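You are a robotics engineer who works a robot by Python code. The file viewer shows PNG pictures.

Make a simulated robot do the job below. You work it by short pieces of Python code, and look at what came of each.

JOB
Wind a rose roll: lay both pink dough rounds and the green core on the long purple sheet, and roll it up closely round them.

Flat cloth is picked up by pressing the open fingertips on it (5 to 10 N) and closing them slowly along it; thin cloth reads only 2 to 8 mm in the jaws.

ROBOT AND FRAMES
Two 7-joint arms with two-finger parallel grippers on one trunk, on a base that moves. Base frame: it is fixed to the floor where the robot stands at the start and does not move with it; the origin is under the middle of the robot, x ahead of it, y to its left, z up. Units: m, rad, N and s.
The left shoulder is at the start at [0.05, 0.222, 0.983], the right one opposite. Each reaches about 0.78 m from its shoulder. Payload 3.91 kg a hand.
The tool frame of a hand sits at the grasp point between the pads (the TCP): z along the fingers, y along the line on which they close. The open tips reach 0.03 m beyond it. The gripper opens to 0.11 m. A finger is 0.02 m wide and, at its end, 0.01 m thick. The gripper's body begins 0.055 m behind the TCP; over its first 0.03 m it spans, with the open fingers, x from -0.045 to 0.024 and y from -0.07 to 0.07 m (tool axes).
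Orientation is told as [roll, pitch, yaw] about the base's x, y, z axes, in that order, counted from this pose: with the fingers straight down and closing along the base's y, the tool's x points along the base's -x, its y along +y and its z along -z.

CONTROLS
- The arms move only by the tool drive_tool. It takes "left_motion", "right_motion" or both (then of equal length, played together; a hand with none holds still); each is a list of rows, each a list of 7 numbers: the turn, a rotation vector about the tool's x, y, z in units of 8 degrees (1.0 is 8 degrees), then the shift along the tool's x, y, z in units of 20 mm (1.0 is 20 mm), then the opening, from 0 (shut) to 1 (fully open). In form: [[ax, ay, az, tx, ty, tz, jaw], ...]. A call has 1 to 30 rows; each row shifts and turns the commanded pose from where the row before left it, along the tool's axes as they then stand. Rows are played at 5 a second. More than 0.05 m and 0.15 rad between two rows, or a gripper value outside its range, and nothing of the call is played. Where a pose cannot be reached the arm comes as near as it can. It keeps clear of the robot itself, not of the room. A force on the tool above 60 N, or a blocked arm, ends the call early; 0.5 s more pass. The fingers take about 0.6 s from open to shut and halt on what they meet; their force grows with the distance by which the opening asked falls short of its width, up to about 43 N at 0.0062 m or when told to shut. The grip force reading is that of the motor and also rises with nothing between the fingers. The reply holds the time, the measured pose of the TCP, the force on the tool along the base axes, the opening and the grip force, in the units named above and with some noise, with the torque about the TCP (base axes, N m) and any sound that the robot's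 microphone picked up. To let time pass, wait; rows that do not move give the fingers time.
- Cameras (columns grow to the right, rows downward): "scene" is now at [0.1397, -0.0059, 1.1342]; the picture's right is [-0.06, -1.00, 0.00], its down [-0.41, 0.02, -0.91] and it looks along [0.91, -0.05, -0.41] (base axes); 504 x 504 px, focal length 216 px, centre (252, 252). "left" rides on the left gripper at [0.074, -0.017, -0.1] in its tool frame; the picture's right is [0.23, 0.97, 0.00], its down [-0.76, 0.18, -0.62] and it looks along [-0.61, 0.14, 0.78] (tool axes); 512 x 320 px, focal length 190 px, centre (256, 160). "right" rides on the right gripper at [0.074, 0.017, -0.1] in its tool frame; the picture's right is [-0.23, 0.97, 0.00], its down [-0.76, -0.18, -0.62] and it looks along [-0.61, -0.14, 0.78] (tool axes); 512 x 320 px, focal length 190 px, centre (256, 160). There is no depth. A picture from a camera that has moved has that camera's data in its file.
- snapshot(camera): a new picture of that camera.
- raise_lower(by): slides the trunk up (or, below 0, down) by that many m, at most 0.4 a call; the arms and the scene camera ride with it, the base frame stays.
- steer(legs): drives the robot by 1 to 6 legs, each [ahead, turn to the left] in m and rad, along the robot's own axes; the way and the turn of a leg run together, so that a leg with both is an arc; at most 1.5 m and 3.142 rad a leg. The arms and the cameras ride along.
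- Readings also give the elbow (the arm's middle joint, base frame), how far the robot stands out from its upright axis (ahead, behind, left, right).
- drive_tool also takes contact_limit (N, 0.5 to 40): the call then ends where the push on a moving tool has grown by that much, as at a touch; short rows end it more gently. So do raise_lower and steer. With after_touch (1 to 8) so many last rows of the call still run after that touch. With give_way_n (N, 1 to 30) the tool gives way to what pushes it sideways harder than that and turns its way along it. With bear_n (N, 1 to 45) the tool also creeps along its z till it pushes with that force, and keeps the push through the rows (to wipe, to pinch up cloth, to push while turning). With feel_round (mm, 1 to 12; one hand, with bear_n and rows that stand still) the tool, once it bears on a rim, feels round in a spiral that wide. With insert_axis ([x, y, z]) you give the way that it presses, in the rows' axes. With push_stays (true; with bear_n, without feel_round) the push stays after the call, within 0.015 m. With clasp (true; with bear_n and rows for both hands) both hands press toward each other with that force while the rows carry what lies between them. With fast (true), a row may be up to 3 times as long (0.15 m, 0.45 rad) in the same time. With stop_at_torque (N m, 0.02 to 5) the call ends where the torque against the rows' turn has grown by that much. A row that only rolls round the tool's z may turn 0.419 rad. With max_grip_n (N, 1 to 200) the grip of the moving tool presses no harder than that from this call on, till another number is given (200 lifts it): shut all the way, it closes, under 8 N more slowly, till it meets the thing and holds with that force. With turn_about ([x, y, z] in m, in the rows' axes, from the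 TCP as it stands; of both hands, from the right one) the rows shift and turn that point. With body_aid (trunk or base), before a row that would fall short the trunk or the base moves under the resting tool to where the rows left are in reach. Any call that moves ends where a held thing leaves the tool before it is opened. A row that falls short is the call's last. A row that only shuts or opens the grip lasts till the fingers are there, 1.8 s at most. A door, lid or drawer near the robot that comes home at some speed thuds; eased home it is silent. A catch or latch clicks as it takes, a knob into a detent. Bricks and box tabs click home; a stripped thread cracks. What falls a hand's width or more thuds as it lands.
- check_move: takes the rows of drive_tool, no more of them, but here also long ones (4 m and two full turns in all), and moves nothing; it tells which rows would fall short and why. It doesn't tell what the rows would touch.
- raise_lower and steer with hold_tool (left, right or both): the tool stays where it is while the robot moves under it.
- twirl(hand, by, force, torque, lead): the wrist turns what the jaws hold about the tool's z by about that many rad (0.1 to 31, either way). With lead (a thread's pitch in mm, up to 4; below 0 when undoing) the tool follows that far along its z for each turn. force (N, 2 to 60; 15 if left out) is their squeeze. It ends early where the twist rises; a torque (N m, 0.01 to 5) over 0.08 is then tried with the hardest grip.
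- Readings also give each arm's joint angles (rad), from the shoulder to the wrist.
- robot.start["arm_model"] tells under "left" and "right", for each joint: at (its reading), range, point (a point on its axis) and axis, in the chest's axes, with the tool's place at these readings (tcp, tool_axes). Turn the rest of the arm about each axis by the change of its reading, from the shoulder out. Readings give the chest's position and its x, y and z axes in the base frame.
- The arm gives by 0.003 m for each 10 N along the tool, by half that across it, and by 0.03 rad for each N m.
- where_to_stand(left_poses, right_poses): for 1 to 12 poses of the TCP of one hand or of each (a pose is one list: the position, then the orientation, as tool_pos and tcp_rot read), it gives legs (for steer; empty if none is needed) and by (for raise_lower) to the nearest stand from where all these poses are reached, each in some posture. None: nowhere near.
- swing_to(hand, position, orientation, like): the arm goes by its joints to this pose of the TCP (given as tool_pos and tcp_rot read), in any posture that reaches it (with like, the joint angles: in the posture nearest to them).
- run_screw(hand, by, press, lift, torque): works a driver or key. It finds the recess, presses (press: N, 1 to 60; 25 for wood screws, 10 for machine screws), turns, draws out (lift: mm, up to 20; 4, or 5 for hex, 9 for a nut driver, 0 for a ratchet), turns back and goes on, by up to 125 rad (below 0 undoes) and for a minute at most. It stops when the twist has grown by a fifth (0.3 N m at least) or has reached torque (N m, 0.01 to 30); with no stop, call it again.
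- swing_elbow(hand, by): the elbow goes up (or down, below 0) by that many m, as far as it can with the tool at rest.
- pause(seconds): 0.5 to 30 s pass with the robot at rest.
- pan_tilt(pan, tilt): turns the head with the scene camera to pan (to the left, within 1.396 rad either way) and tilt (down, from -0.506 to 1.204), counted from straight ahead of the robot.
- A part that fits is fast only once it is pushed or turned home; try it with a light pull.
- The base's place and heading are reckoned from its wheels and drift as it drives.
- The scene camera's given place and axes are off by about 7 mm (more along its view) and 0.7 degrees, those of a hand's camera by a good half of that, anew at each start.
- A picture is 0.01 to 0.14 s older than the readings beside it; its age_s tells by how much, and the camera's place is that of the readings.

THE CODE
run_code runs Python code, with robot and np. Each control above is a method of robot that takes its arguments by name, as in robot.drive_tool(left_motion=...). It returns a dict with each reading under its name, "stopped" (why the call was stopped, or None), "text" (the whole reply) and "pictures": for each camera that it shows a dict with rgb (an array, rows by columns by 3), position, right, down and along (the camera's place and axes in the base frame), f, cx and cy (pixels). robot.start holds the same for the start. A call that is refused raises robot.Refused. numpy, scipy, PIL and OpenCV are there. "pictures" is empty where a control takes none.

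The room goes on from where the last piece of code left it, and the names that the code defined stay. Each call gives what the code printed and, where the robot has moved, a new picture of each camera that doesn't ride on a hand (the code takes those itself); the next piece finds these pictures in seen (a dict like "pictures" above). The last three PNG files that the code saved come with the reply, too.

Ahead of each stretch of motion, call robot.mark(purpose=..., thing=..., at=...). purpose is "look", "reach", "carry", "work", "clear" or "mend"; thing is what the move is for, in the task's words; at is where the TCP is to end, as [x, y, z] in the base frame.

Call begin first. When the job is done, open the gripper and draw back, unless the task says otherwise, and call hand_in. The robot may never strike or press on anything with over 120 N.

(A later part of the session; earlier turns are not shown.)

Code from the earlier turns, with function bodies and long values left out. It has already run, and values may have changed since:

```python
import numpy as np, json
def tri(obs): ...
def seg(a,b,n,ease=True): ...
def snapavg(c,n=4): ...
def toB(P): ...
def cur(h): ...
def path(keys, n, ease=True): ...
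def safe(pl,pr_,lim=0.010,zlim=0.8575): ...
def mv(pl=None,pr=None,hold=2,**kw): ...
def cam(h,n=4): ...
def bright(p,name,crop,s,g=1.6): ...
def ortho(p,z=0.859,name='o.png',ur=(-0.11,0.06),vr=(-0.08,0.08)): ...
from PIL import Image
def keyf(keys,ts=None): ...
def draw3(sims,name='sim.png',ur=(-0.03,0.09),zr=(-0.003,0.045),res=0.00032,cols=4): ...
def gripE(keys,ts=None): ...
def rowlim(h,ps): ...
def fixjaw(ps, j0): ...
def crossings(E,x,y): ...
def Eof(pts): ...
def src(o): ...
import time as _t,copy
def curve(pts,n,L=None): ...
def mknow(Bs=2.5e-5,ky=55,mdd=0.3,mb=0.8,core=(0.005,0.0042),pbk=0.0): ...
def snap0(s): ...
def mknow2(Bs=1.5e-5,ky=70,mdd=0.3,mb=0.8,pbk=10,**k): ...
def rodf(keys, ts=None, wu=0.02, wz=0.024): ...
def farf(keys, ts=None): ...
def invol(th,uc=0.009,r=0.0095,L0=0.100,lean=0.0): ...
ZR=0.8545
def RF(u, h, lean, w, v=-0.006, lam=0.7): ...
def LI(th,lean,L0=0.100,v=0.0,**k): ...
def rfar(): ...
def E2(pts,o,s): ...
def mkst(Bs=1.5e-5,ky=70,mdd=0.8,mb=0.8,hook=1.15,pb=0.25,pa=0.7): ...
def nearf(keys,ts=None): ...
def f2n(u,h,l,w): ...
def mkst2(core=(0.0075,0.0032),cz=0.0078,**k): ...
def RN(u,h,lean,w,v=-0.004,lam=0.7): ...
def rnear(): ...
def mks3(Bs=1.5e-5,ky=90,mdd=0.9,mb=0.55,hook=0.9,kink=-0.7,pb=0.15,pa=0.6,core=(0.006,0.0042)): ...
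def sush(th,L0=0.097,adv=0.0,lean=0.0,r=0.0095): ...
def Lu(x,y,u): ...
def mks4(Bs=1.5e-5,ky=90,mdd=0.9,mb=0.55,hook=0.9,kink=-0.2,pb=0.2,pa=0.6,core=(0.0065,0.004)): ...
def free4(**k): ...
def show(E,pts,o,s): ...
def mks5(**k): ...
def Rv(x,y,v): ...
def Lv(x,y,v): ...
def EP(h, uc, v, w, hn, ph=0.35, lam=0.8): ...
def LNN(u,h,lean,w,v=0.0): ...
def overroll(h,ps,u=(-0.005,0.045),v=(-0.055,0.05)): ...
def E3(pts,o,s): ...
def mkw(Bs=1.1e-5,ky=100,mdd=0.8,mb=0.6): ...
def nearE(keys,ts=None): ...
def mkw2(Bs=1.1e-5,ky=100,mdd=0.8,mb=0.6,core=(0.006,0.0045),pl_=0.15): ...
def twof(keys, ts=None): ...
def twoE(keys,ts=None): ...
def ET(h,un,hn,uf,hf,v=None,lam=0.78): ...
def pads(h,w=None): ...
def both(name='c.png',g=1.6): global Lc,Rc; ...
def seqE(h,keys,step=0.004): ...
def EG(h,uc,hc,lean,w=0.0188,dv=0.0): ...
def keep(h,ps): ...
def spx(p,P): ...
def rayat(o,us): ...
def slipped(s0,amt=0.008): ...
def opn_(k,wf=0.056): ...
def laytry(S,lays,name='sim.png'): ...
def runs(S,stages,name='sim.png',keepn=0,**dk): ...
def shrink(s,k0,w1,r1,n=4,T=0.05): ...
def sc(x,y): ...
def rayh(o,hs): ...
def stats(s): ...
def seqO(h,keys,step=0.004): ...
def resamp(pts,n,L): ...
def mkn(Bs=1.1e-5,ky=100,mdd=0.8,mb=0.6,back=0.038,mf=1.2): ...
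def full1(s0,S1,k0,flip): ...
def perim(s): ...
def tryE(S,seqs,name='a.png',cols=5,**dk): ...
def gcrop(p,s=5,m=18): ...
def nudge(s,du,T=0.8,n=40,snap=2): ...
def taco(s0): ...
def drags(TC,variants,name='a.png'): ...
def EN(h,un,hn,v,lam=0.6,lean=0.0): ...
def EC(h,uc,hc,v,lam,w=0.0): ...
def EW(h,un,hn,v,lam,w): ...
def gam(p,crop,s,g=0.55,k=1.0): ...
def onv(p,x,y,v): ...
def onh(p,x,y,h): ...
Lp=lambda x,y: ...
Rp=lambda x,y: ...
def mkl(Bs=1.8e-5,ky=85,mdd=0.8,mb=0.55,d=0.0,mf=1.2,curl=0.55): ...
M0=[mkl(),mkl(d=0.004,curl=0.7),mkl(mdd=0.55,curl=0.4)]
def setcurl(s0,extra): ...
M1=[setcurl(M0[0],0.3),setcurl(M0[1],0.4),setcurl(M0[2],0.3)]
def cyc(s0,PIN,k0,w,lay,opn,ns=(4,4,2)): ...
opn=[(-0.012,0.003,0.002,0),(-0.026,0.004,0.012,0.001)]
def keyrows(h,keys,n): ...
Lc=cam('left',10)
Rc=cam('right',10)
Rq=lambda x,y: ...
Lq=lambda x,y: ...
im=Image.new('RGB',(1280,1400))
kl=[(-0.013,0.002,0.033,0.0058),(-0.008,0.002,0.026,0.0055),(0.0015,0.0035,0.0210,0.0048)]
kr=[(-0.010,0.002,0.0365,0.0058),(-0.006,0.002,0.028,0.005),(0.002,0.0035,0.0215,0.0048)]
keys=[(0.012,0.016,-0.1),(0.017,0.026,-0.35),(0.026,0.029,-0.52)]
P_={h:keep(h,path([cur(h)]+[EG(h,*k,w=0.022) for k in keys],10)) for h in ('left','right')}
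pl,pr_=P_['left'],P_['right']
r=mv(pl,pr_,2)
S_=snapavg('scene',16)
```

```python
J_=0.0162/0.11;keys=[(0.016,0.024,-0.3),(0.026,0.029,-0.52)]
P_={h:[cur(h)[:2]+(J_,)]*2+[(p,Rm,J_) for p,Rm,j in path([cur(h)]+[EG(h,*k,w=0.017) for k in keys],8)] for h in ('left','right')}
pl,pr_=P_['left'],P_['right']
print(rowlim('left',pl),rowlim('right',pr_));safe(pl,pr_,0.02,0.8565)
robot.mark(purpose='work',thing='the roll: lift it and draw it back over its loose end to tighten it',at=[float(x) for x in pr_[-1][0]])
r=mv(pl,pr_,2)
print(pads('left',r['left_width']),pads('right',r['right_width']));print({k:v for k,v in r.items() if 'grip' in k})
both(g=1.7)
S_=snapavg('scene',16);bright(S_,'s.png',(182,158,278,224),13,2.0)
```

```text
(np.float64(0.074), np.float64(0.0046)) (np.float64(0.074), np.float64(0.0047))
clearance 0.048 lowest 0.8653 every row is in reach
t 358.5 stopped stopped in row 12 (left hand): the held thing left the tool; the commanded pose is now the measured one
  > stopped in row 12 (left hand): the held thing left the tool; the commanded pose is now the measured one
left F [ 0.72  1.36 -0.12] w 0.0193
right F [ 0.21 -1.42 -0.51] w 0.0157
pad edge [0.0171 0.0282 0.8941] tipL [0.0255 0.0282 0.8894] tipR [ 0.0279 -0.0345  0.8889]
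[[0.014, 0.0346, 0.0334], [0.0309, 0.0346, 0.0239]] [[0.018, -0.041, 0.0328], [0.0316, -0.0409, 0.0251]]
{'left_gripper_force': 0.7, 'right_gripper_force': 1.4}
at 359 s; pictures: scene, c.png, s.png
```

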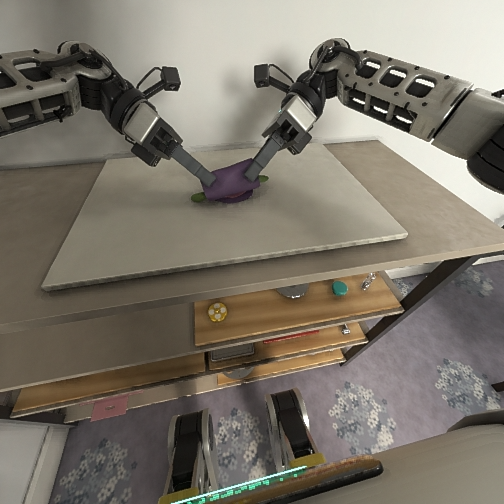

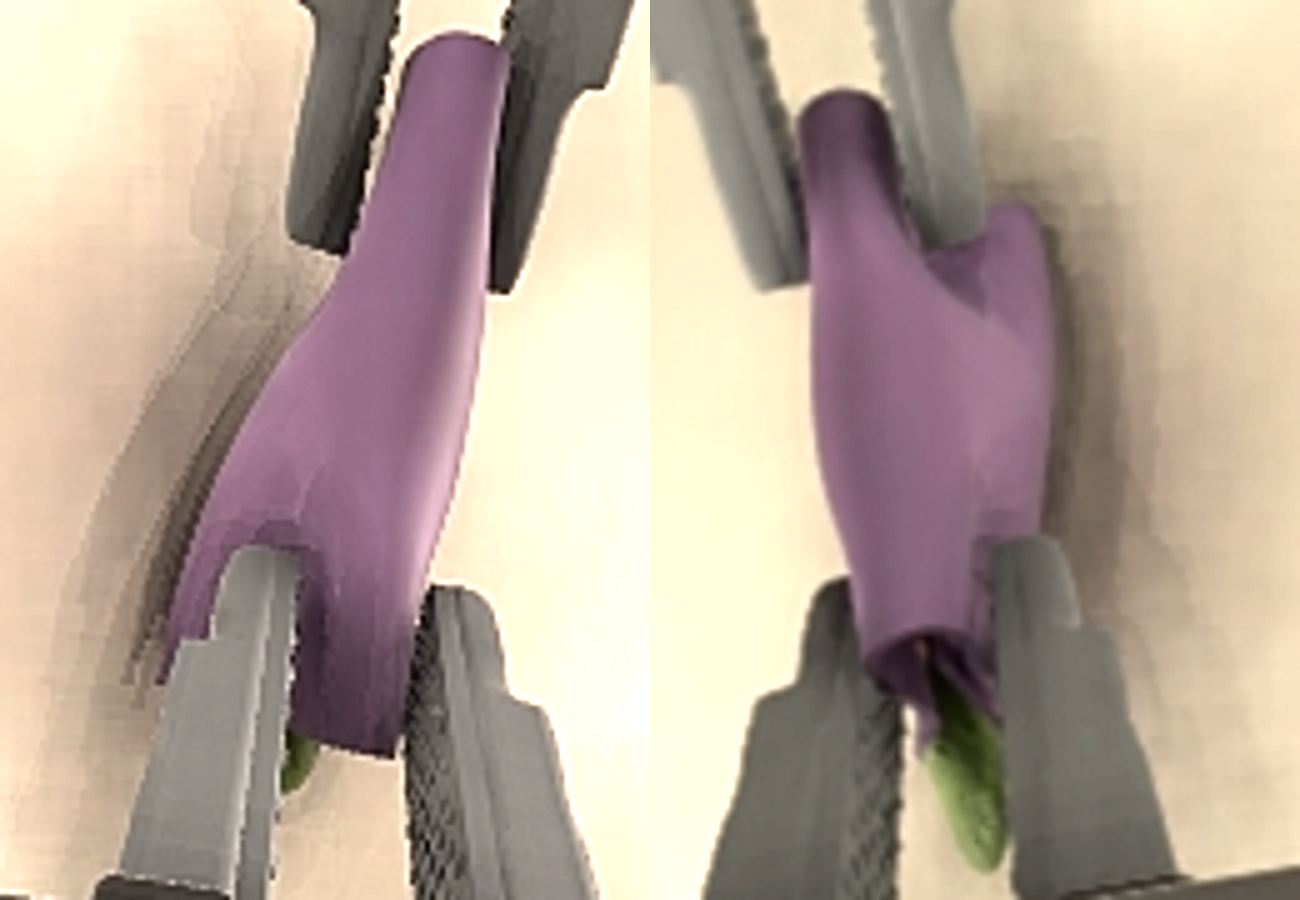

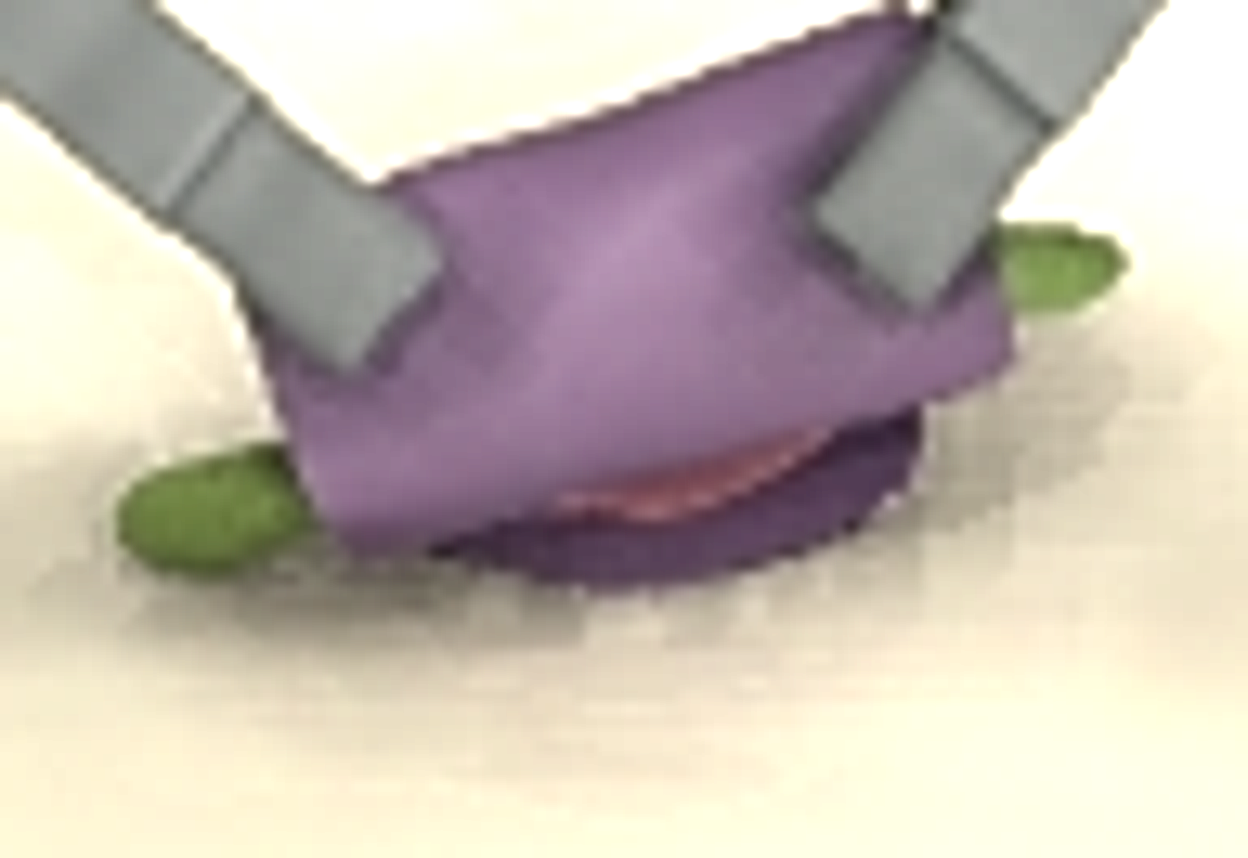

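```python
def sc(x,y): return (S_,182+(x+15)/13,158+(y+3)/13)
Rq=lambda x,y:(Rc,197+(x-650)/5,5+y/5);Lq=lambda x,y:(Lc,185+x/5,10+y/5)
for nm,o in dict(coreL=[sc(120,520),Lq(288,793)],coreR=[sc(1128,262),Rq(988,872)],archL=[sc(375,183),Rq(835,90)],archR=[sc(900,15),Lq(465,32)],backL=[Lq(160,684),Rq(1025,205)]).items():
    P,e=tri(o);print(nm,(toB(P)-[0,0,ZR]).round(4),e)
for nm,xy in dict(tip=(630,592),loopL=(360,558),loopM=(620,485),loopR=(1012,365),tailR=(922,450),pink=(660,522),tailL=(430,550)).items():
    print(nm,rayh(sc(*xy),(0.001,0.005,0.01,0.015,0.02)))
print('tail back L',[onh(*Lq(*q),h_) for q in [(160,684),(200,520),(260,385)] for h_ in (0.002,0.008)])
print('tail back R',[onh(*Rq(*q),h_) for q in [(1042,235),(1052,350),(1040,530)] for h_ in (0.002,0.008)])
print(r['text'])
S_=snapavg('scene',30);gam(S_,(186,155,274,211),14,0.6,1.5).save('s.png')
```

```text
coreL [0.0174 0.0626 0.0131] [0.0069, 0.0069]
coreR [ 0.0262 -0.075   0.0311] [0.0008, 0.0008]
archL [0.0386 0.032  0.0513] [0.0055, 0.0055]
archR [ 0.0445 -0.0468  0.0618] [0.001, 0.001]
backL [0.0428 0.0416 0.0065] [0.001, 0.001]
tip [[0.0034, 0.0007, 0.001], [-0.0021, 0.0011, 0.005], [-0.009, 0.0016, 0.01], [-0.0158, 0.0022, 0.015], [-0.0227, 0.0027, 0.02]]
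loopL [[0.0188, 0.0379, 0.001], [0.013, 0.0377, 0.005], [0.0058, 0.0374, 0.01], [-0.0013, 0.0372, 0.015], [-0.0085, 0.0369, 0.02]]
loopM [[0.0298, -0.0012, 0.001], [0.0238, -0.0007, 0.005], [0.0164, -0.0002, 0.01], [0.009, 0.0004, 0.015], [0.0016, 0.001, 0.02]]
loopR [[0.0504, -0.0652, 0.001], [0.0441, -0.0637, 0.005], [0.0363, -0.0618, 0.01], [0.0284, -0.0599, 0.015], [0.0206, -0.0581, 0.02]]
tailR [[0.0303, -0.0469, 0.001], [0.0243, -0.0457, 0.005], [0.0169, -0.0442, 0.01], [0.0095, -0.0427, 0.015], [0.0021, -0.0412, 0.02]]
pink [[0.0194, -0.0058, 0.001], [0.0136, -0.0052, 0.005], [0.0064, -0.0046, 0.01], [-0.0008, -0.0039, 0.015], [-0.008, -0.0033, 0.02]]
tailL [[0.0188, 0.0278, 0.001], [0.0131, 0.0278, 0.005], [0.0059, 0.0277, 0.01], [-0.0013, 0.0277, 0.015], [-0.0085, 0.0277, 0.02]]
tail back L [(0.0418, 0.0409), (0.0446, 0.0419), (0.0404, 0.0096), (0.0432, 0.0119), (0.0337, -0.0201), (0.0368, -0.0167)]
tail back R [(0.0416, 0.0382), (0.0445, 0.0336), (0.0392, 0.0168), (0.0422, 0.0131), (0.03, -0.0141), (0.0334, -0.0166)]
clock: 358.5
left_tool_pos: [0.7405, -0.0685, 0.9074]
left_tcp_rot: [0.668, 0.657, 2.162]
left_ft_force: [0.5, 0.0, 1.0]
left_mean force: [0.52, 1.45, -0.12]
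left_wrist_torque: [0.03, 0.02, -0.02]
left_width: 0.0193
left_gripper_force: 0.7
left_joint angles: [1.686, 0.393, -1.639, 1.147, -0.586, 1.367, -0.703]
left_elbow: [0.5393, 0.219, 1.0175]
right_tool_pos: [0.7577, -0.1706, 0.9066]
right_tcp_rot: [-0.67, 0.659, -1.877]
right_ft_force: [0.4, -1.0, -1.2]
right_mean force: [0.41, -1.38, -0.51]
right_wrist_torque: [-0.02, 0.01, 0.01]
right_width: 0.0157
right_gripper_force: 1.4
right_joint angles: [1.571, 0.611, -1.433, 1.203, -0.73, 1.546, -0.71]
right_elbow: [0.6162, -0.4727, 0.9884]
left joints allow a turn about the tool's z of: [2.443, -4.189]
right joints allow a turn about the tool's z of: [4.189, -2.443]
trunk travel left (down, up): [-0.228, 0.254]
robot x, y, heading: [0.2609, -0.1432, 0.152]
stands out: [0.61, 0.293, 0.383, 0.442]
chest position: [0.2614, -0.145, 0.9863]
chest axes: [[0.9884, 0.1521, -0.0001], [-0.1521, 0.9884, 0.0001], [0.0001, -0.0001, 1.0]]
head pan, tilt: [-0.199, 0.85]
stopped in row 12 (left hand): the held thing left the tool; the commanded pose is now the measured one
at 359 s; pictures: s.png
```

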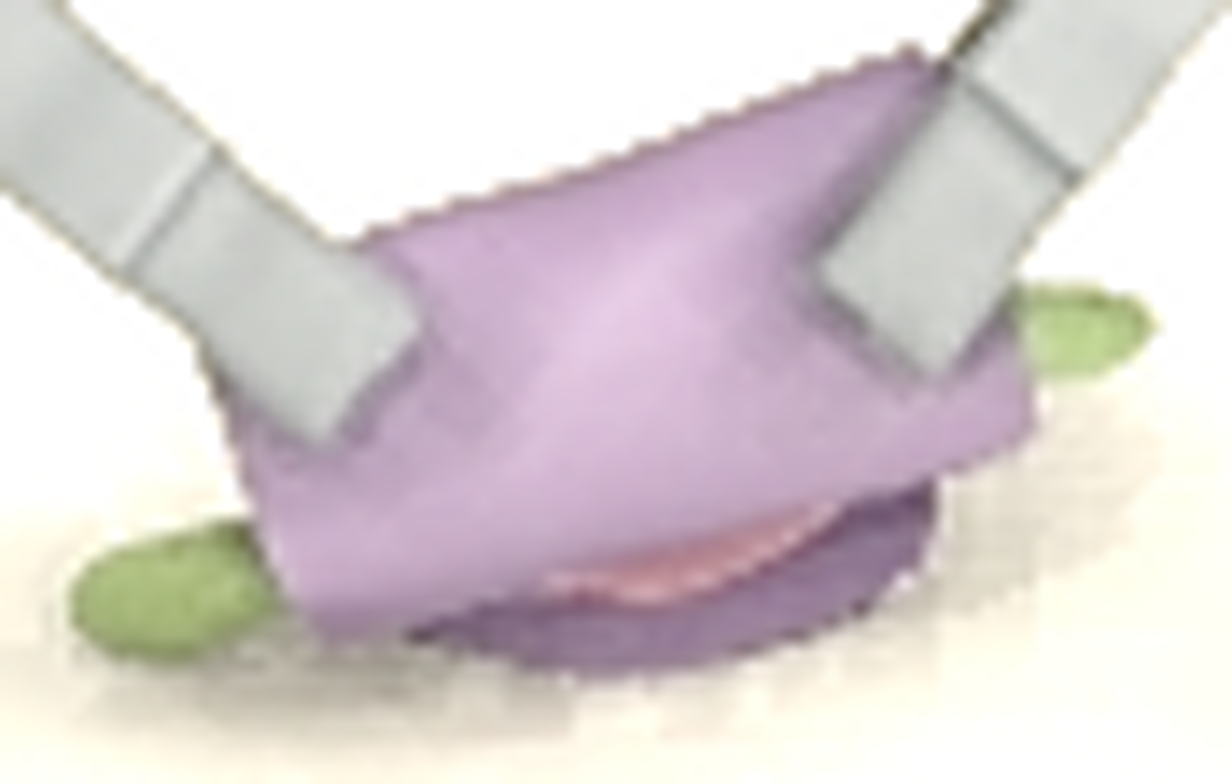

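```python
def leftstate(s0):
    s=copy.deepcopy(s0);s.snaps=[]
    s.run(twoE([(-0.022,0.011,0.042,0.030),(-0.0205,0.006,0.0405,0.022),(-0.017,0.003,0.037,0.013),(-0.013,0.002,0.033,0.0058),(-0.008,0.002,0.026,0.0055),(0.0,0.0035,0.023,0.005)]),1.2,1)
    k0=(0.0115,0.0043,0.06,0.023);shrink(s,k0,0.019,0.0072)
    s.run(gripE([k0[:3]+(0.019,),(0.012,0.012,-0.07,0.019)]),0.3,1)
    s.cores[1]=(0.0005,0.0058)
    s.run(gripE([(0.012,0.012,-0.07,0.019),(0.016,0.024,-0.3,0.0193),(0.0225,0.029,-0.52,0.0193)]),0.8,1)
    s.cores[1]=(0.0005,0.0075) if s.cz[1].imag<0.018 else s.cores[1]
    s.run(gripE([(0.0225,0.029,-0.52,0.0193)]*2),0.3,1);return s
t0=_t.time();M2=[setcurl(M0[1],0.33),M1[1]];LS=[leftstate(s) for s in M2]
draw3(LS,'a.png',ur=(-0.02,0.07),zr=(-0.003,0.06),res=0.00028,cols=4);print(_t.time()-t0)
```

```text
25.942140340805054
at 359 s; pictures: a.png
```

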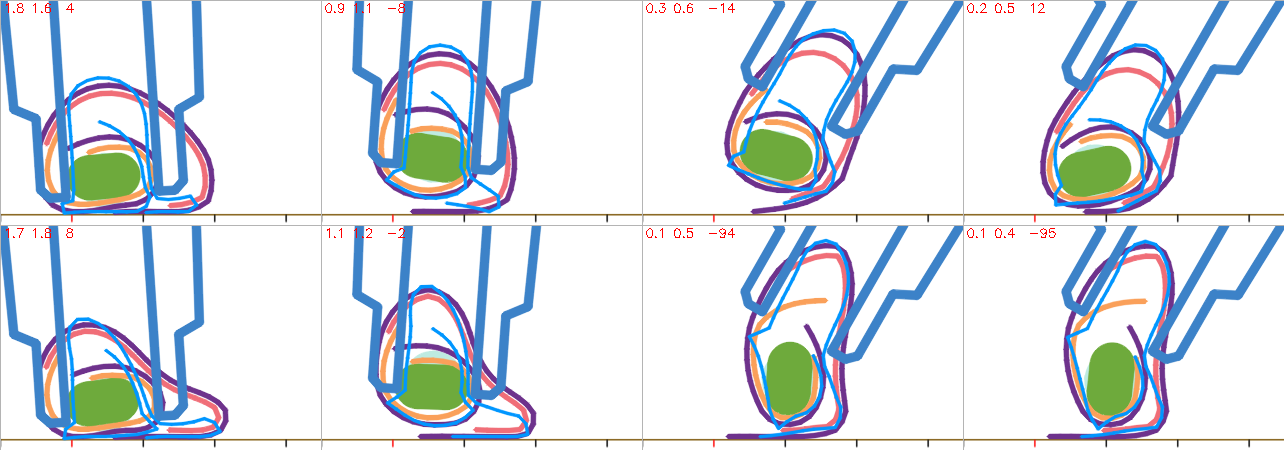

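```python
def recov(s0,keys,T=1.2):
    s=copy.deepcopy(s0);s.snaps=[];s.cores[1]=(0.0005,0.0075);s.run(twoE(keys),T,5)
    k=keys[-1];k0=((k[0]+k[2])/2,(k[1]+k[3])/2,np.arctan2(k[3]-k[1],k[2]-k[0]),np.hypot(k[3]-k[1],k[2]-k[0]));w=0.019;shrink(s,k0,w,0.0072)
    u=k0[0];lay=[(u+0.003,0.022,-0.25),(u+0.018,0.024,-0.5),(u+0.032,0.016,-0.5),(u+0.038,0.009,-0.35)]
    s.run(gripE([k0[:3]+(w,)]+[q+(w,) for q in lay]),1.4,3);u,h,l=lay[-1]
    c_=(u-w/2*np.cos(l),h-w/2*np.sin(l),u+w/2*np.cos(l),h+w/2*np.sin(l))
    s.run(twoE([c_]+[tuple(np.array(c_)+o) for o in opn]),0.7,1);s.run(lambda x:[],0.5,1)
    st=stats(s);print('perim',perim(s),'turns',st[0],'w',float(st[1]),'top',float(st[2]),'rmax',float(st[3]),'tip',st[5]);return s
c0=(0.0141,0.0338,0.0309,0.0242)
Ra=[c0,(0.002,0.022,0.029,0.015),(-0.008,0.008,0.029,0.0058),(-0.008,0.002,0.026,0.0055),(0.0,0.0035,0.022,0.005)]
Rb=[c0,(0.0,0.028,0.038,0.017),(-0.010,0.008,0.038,0.0058),(-0.008,0.002,0.029,0.0055),(0.0,0.0035,0.022,0.005)]
t0=_t.time();RR=[recov(s,k) for s in LS for k in (Ra,Rb)]
draw3(RR,'a.png',ur=(-0.025,0.09),zr=(-0.003,0.06),res=0.00039,cols=5);print(_t.time()-t0)
```

```text
perim 0.1248 turns 619 w 0.0459 top 0.032 rmax 0.0295 tip [0.0262 0.0009]
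perim 0.1286 turns 611 w 0.0471 top 0.0333 rmax 0.0297 tip [0.0356 0.0008]
perim 0.1361 turns 550 w 0.0419 top 0.0439 rmax 0.0292 tip [0.0062 0.0009]
perim 0.1229 turns 623 w 0.0426 top 0.0339 rmax 0.024 tip [0.0301 0.0008]
65.2068498134613
at 359 s; pictures: a.png
```

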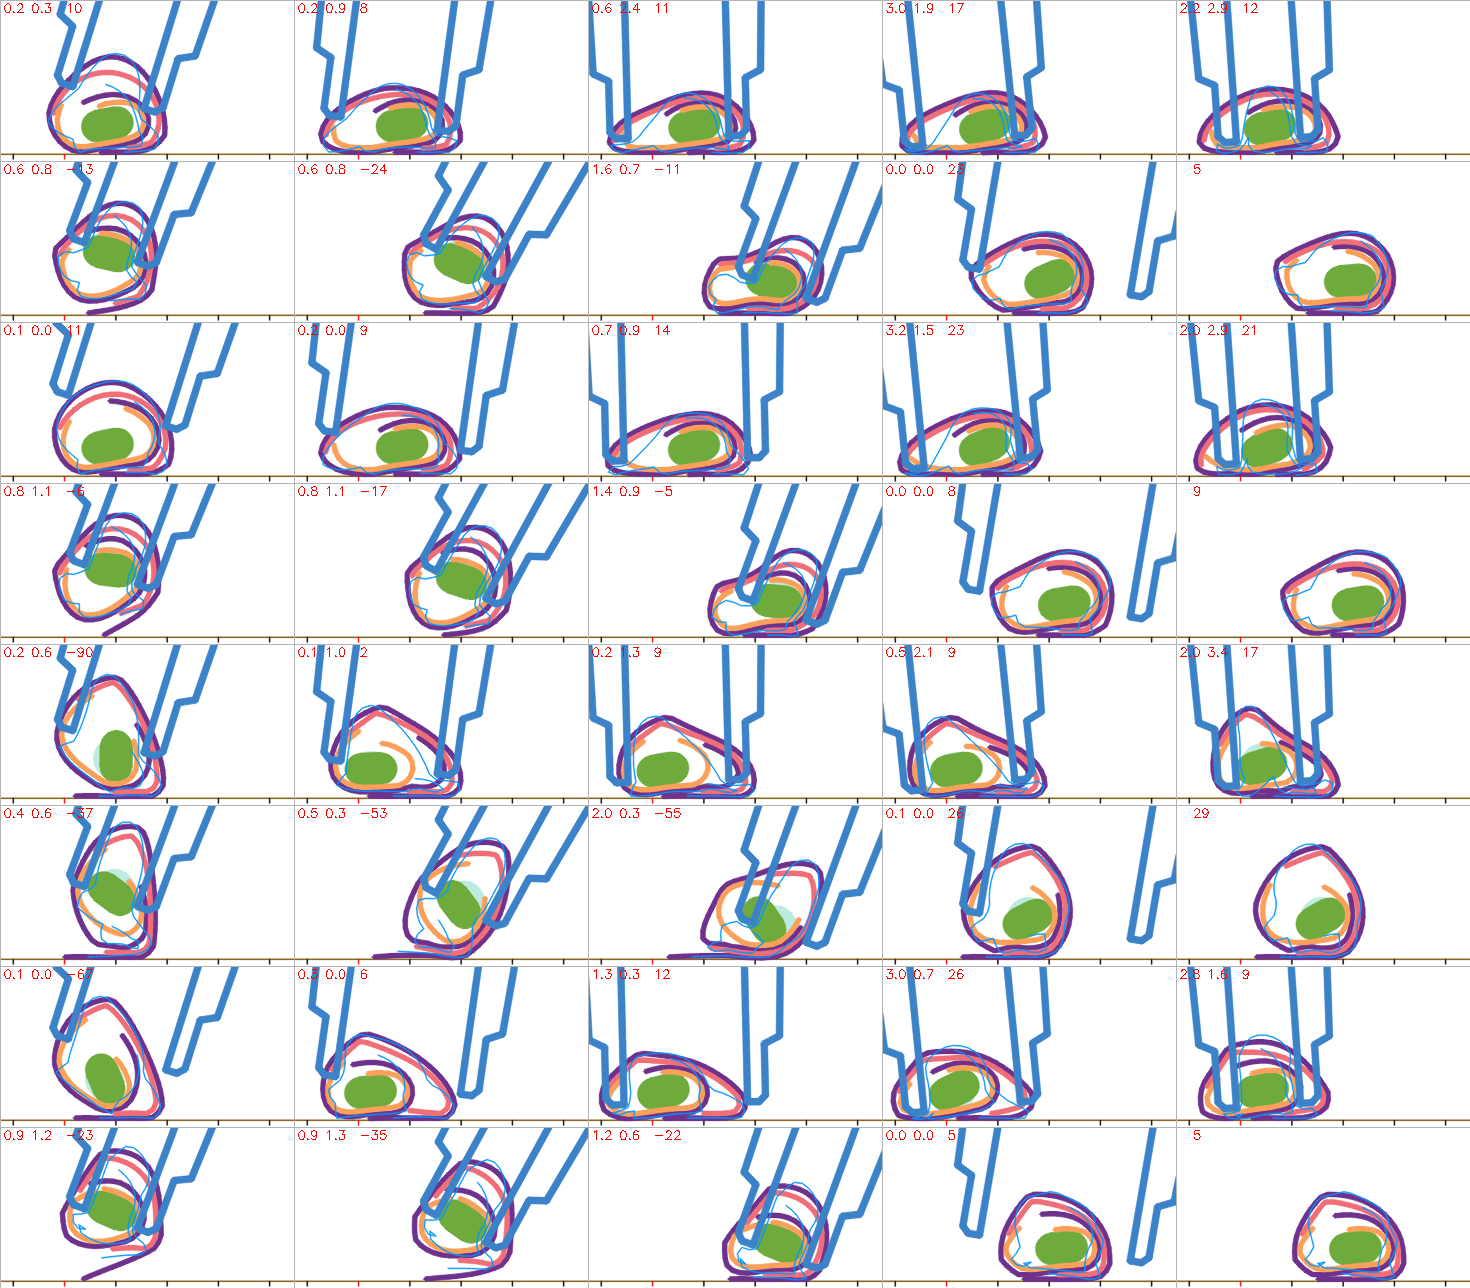

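```python
print(pads('left',0.0193),pads('right',0.0157))
kl=[(0.0141,0.0338,0.0309,0.0242),(0.004,0.031,0.036,0.0248),(-0.009,0.026,0.042,0.027),(-0.022,0.018,0.045,0.031)]
f=keyf(kl);pl=[ET('left',*f(k/9)) for k in range(1,10)]
pl[0]=pl[0][:2]+(max(pl[0][2],0.0245/0.11),);pl=fixjaw(pl,0.0193/0.11)
pr_=keep('right',path([cur('right'),EG('right',0.021,0.019,-0.38,w=0.016),EG('right',0.017,0.0095,-0.2,w=0.016)],9))
print(rowlim('left',pl),rowlim('right',pr_),[round(float(p[2])*0.11,4) for p in pl]);safe(pl,pr_,0.02,0.8565)
robot.mark(purpose='mend',thing='the roll: let its sagged left end settle, to grip it anew',at=[float(x) for x in pl[-1][0]])
r=mv(pl,pr_,2)
print(pads('left',r['left_width']),pads('right',r['right_width']));print({k:v for k,v in r.items() if 'grip' in k})
Lc=cam('left',10);ortho(Lc,ZR+0.012,'a.png',ur=(-0.03,0.07),vr=(-0.08,0.08))
both(g=1.7)
S_=snapavg('scene',16);bright(S_,'s.png',(182,160,278,226),13,2.0)
```

```text
[[0.014, 0.0346, 0.0334], [0.0309, 0.0346, 0.0239]] [[0.018, -0.041, 0.0328], [0.0316, -0.0409, 0.0251]]
(np.float64(0.122), np.float64(0.0041)) (np.float64(0.045), np.float64(0.0032)) [0.0245, 0.0276, 0.0326, 0.0384, 0.0448, 0.051, 0.0568, 0.0625, 0.0682]
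clearance 0.0486 lowest 0.8597 every row is in reach
t 361.0 stopped None
left residual [ 0.0019  0.0001 -0.    ]
left F [-0.43  0.23  0.29] w 0.0682
right residual [ 0.0004  0.0006 -0.0006]
right F [ 0.99 -1.08  2.97] w 0.016
pad edge [-0.0221  0.0287  0.8794] tipL [0.0113 0.0287 0.8859] tipR [ 0.019  -0.0333  0.8699]
[[-0.0209, 0.0351, 0.018], [0.046, 0.0351, 0.031]] [[0.0099, -0.0397, 0.0108], [0.0256, -0.0397, 0.0076]]
{'left_gripper_force': 0.0, 'right_gripper_force': 2.3}
at 361 s; pictures: scene, a.png, c.png, s.png
```

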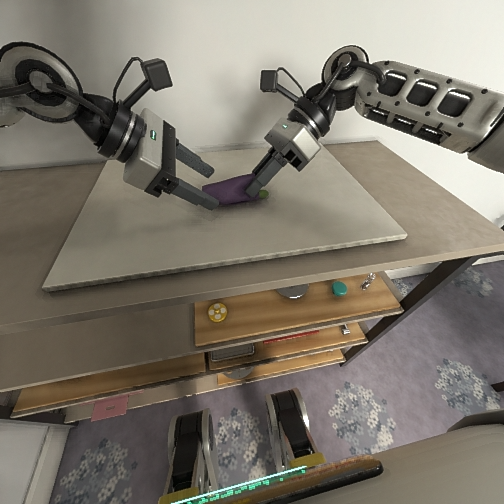

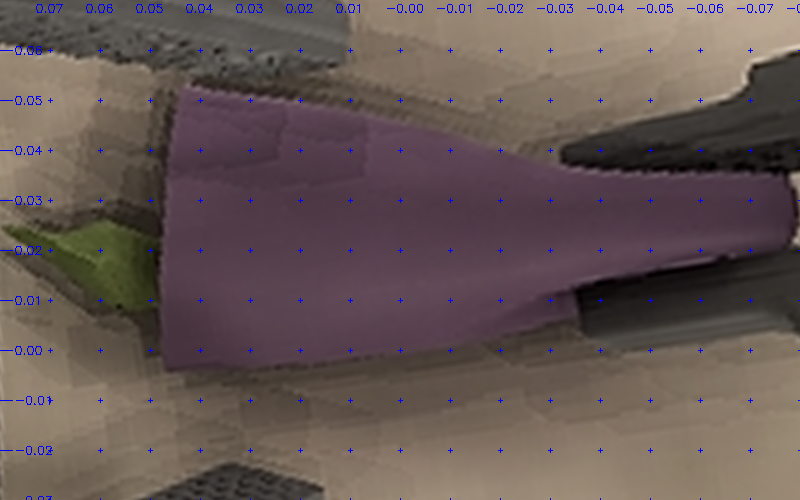

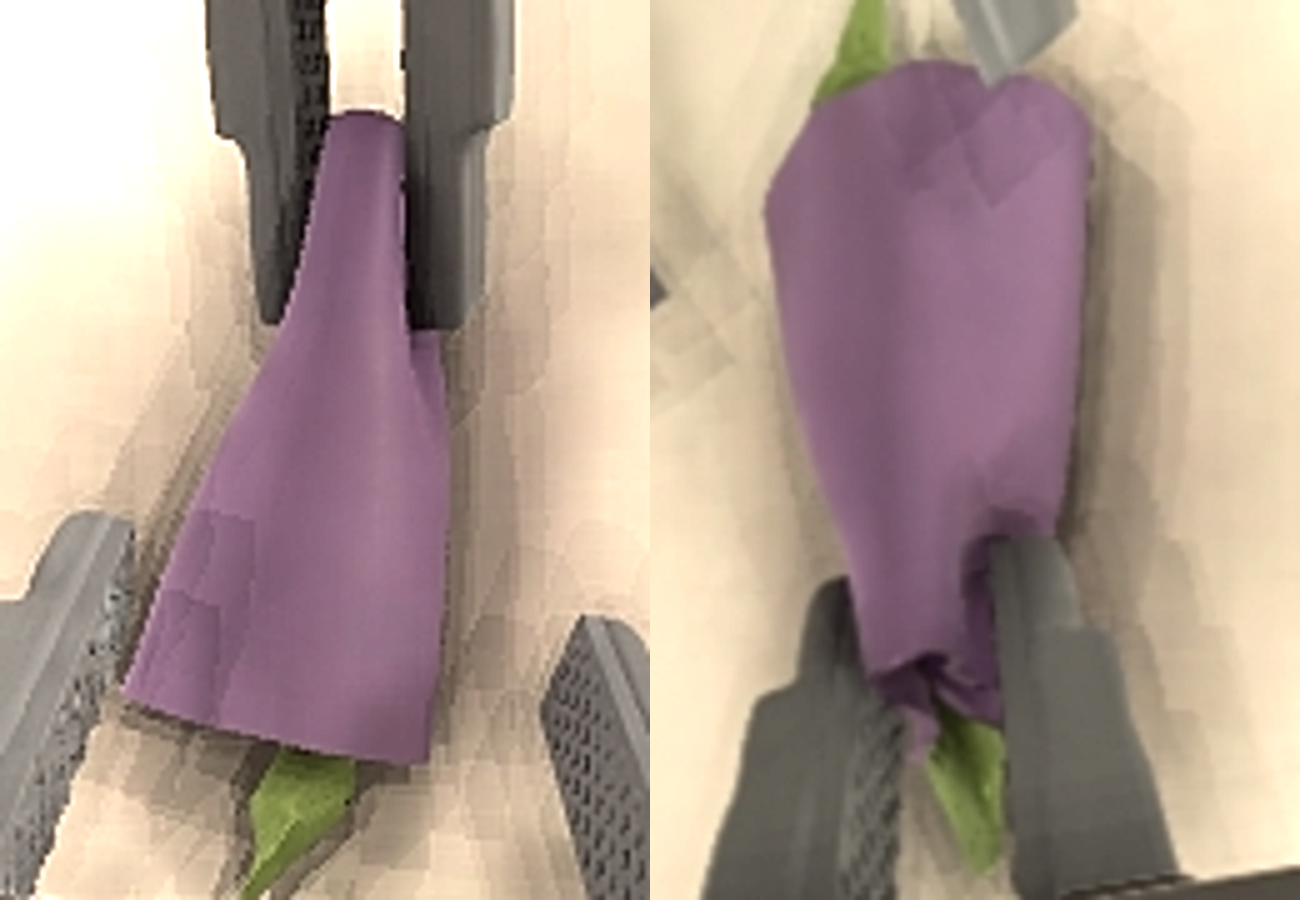

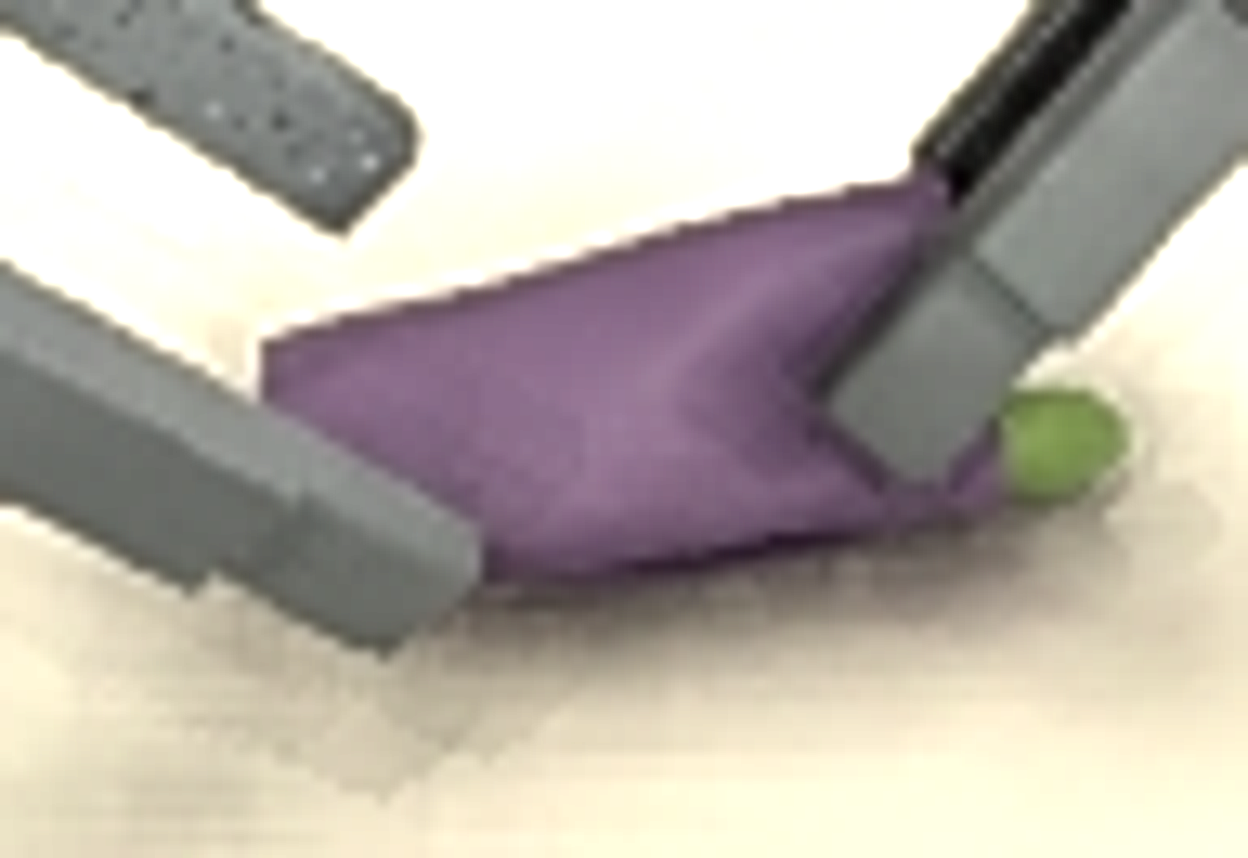

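```python
Lc=cam('left',16);Rc=cam('right',16)
E=E3([(122,692),(150,700),(200,718),(250,735),(300,748),(350,757),(400,762),(430,762)],(185,10),5)
show(E,[(767,205),(785,160),(810,110),(845,88),(885,68),(920,60),(960,63),(1010,75),(1045,80),(1075,100),(1090,125)],(197-130,5),5)
im=Image.new('RGB',(1280,1400));im.paste(gam(Lc,(203,135,283,178),16),(0,0));im.paste(gam(Rc,(212,5,292,48),16),(0,700));im.save('c.png')
print(toB(np.array(Lc['position']))-[0,0,ZR],toB(np.array(Rc['position']))-[0,0,ZR])
```

```text
(767, 205) [(0.0001, 0.0476, 0.0131)]
(785, 160) [(0.0072, 0.0488, 0.0188)]
(810, 110) [(0.0154, 0.0496, 0.0247)]
(845, 88) [(0.0221, 0.0492, 0.0257)]
(885, 68) [(0.0292, 0.0484, 0.0266)]
(920, 60) [(0.0346, 0.0475, 0.0262)]
(960, 63) [(0.04, 0.0463, 0.0237)]
(1010, 75) [(0.0463, 0.0448, 0.0194)]
(1045, 80) [(0.051, 0.0439, 0.0166)]
(1075, 100) [(0.0538, 0.0432, 0.0109)]
(1090, 125) [(0.0552, 0.0423, 0.0057)]
[0.0001 0.0686 0.1811] [ 0.0642 -0.0743  0.1519]
at 361 s; pictures: c.png
```

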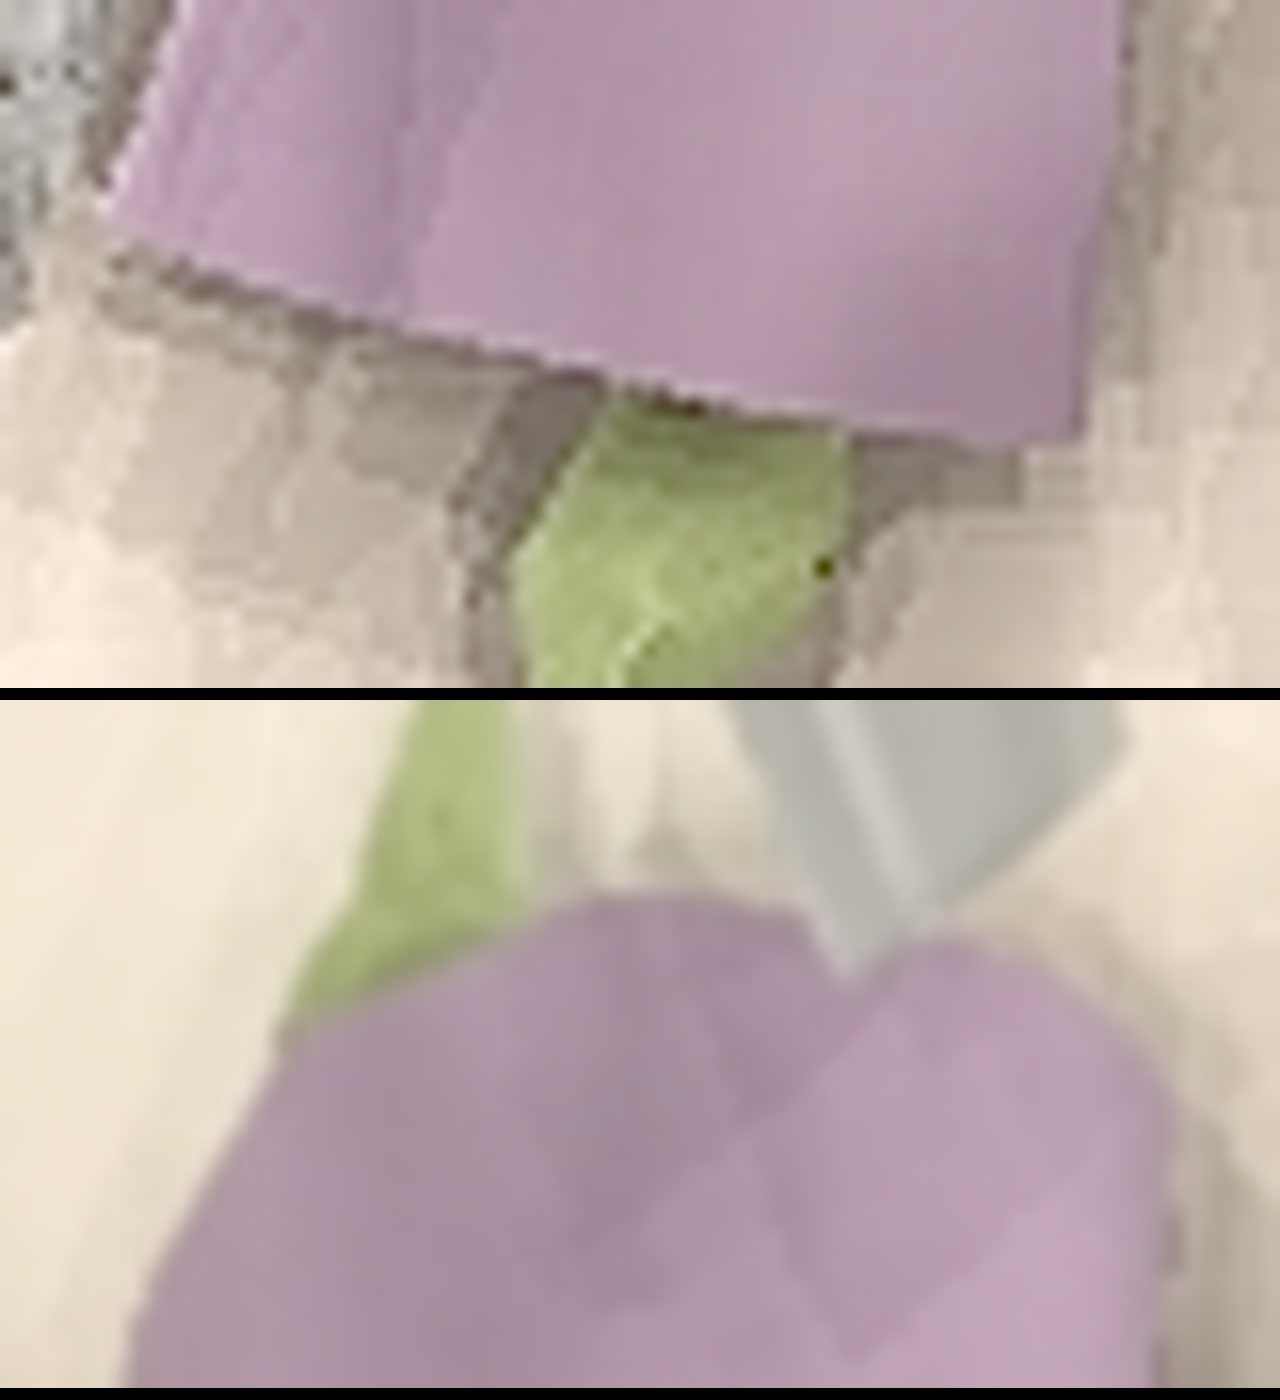

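```python
kl=[(-0.022,0.018,0.045,0.031),(-0.017,0.008,0.0465,0.023),(-0.011,0.003,0.0445,0.013),(-0.007,0.002,0.041,0.0058)]
pl=keyrows('left',kl,6)
pr_=keep('right',seg(cur('right'),EG('right',0.017,0.0115,-0.2,w=0.016),6))
print(rowlim('left',pl),[round(float(p[2])*0.11,4) for p in pl]);safe(pl,pr_,0.02,0.8545)
robot.mark(purpose='work',thing='purple sheet: smooth the slack of the outer turn down behind the inner turn',at=[float(x) for x in pl[-1][0]])
r=mv(pl,pr_,2)
print(pads('left',r['left_width']),pads('right',r['right_width']));print({k:v for k,v in r.items() if 'grip' in k})
Lc=cam('left',10);ortho(Lc,ZR+0.012,'a.png',ur=(-0.03,0.07),vr=(-0.08,0.08))
both(g=1.7)
```

```text
(np.float64(0.051), np.float64(0.0049)) [0.0682, 0.0652, 0.0611, 0.0564, 0.0522, 0.0482]
clearance 0.048 lowest 0.8555 every row is in reach
t 362.8 stopped None
left residual [ 0.0001  0.0003 -0.0003]
left F [-0.14  0.14  0.99] w 0.0486
right residual [ 0.0013  0.0007 -0.0008]
right F [ 0.19 -0.01  1.05] w 0.0159
pad edge [-0.0077  0.0287  0.8634] tipL [0.0165 0.0287 0.8653] tipR [ 0.0193 -0.0333  0.8719]
[[-0.0072, 0.0351, 0.0019], [0.0412, 0.0351, 0.0057]] [[0.0102, -0.0397, 0.0128], [0.0258, -0.0397, 0.0096]]
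{'left_gripper_force': 0.1, 'right_gripper_force': 2.3}
at 363 s; pictures: scene, a.png, c.png
```

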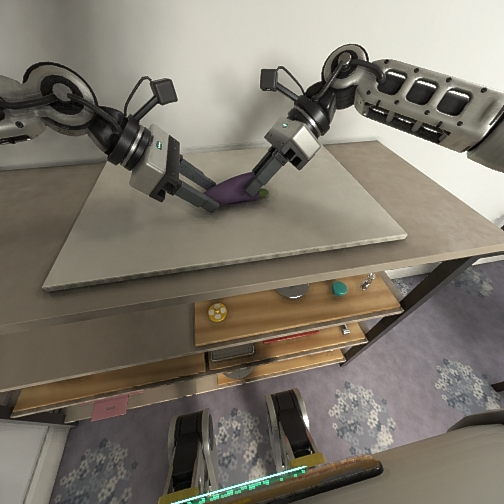

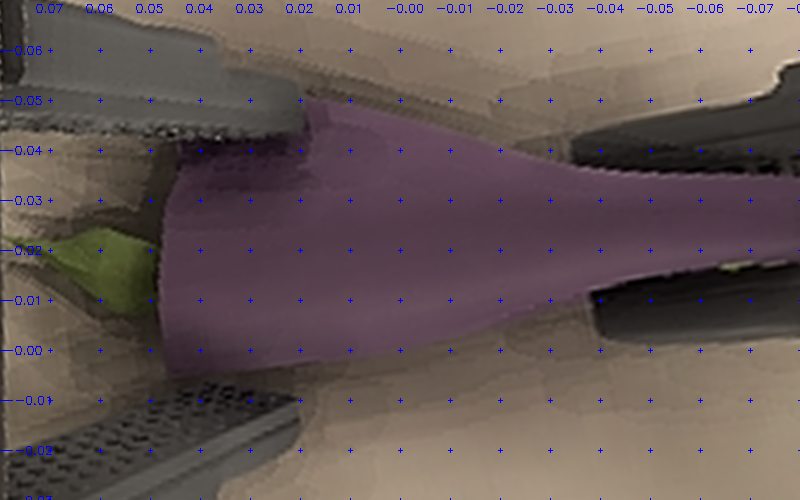

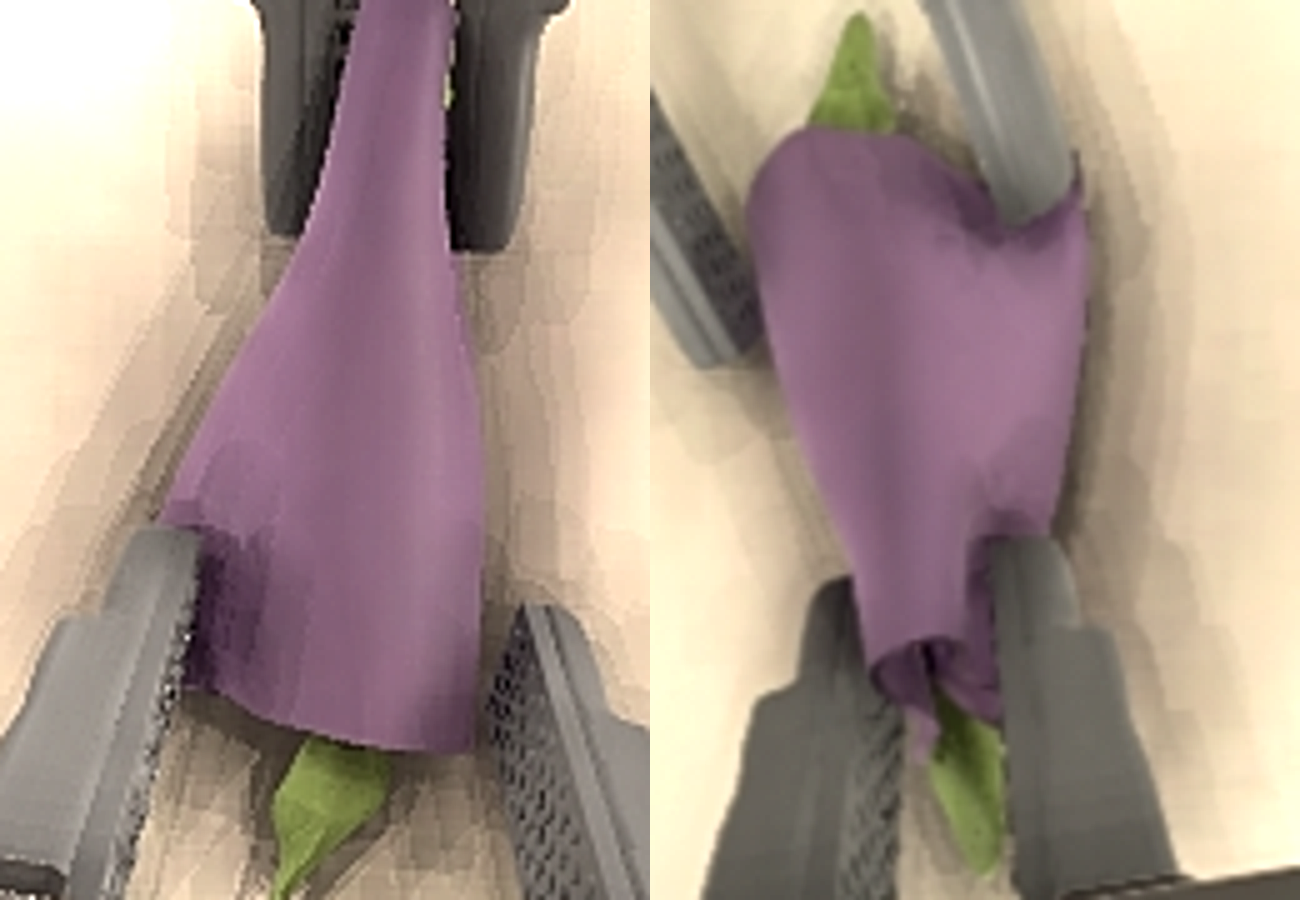

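```python
kl=[(-0.007,0.002,0.041,0.0058),(-0.002,0.002,0.033,0.0053),(0.008,0.003,0.0255,0.0045)]
pl=seqE('left',kl,0.0044);pr_=[cur('right')]*len(pl)
print(len(pl),rowlim('left',pl),[round(float(p[2])*0.11,4) for p in pl]);safe(pl,pr_,0.02,0.8545)
robot.mark(purpose='reach',thing='the roll, by its left end',at=[float(x) for x in pl[-1][0]])
r=mv(pl,None,5,max_grip_n=4)
print(pads('left',r['left_width']),pads('right',r['right_width']));print({k:v for k,v in r.items() if 'grip' in k})
both(g=1.7)
S_=snapavg('scene',16);bright(S_,'s.png',(182,160,278,226),13,2.0)
```

```text
7 (np.float64(0.006), np.float64(0.0007)) [0.0438, 0.0394, 0.035, 0.0307, 0.0263, 0.0219, 0.0176]
clearance 0.0477 lowest 0.8556 every row is in reach
t 365.3 stopped None
left residual [-0.0011 -0.0002  0.0004]
left F [-0.41  0.6   1.69] w 0.0175
right residual [ 0.0007  0.0003 -0.0001]
right F [ 0.15 -0.32  1.17] w 0.0159
pad edge [0.0071 0.0285 0.8647] tipL [0.0158 0.0285 0.8654] tipR [ 0.0195 -0.0332  0.8718]
[[0.0077, 0.0349, 0.0031], [0.0251, 0.0349, 0.0047]] [[0.0104, -0.0396, 0.0127], [0.026, -0.0396, 0.0095]]
{'left_gripper_force': 3.2, 'right_gripper_force': 1.7}
at 365 s; pictures: scene, c.png, s.png
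```

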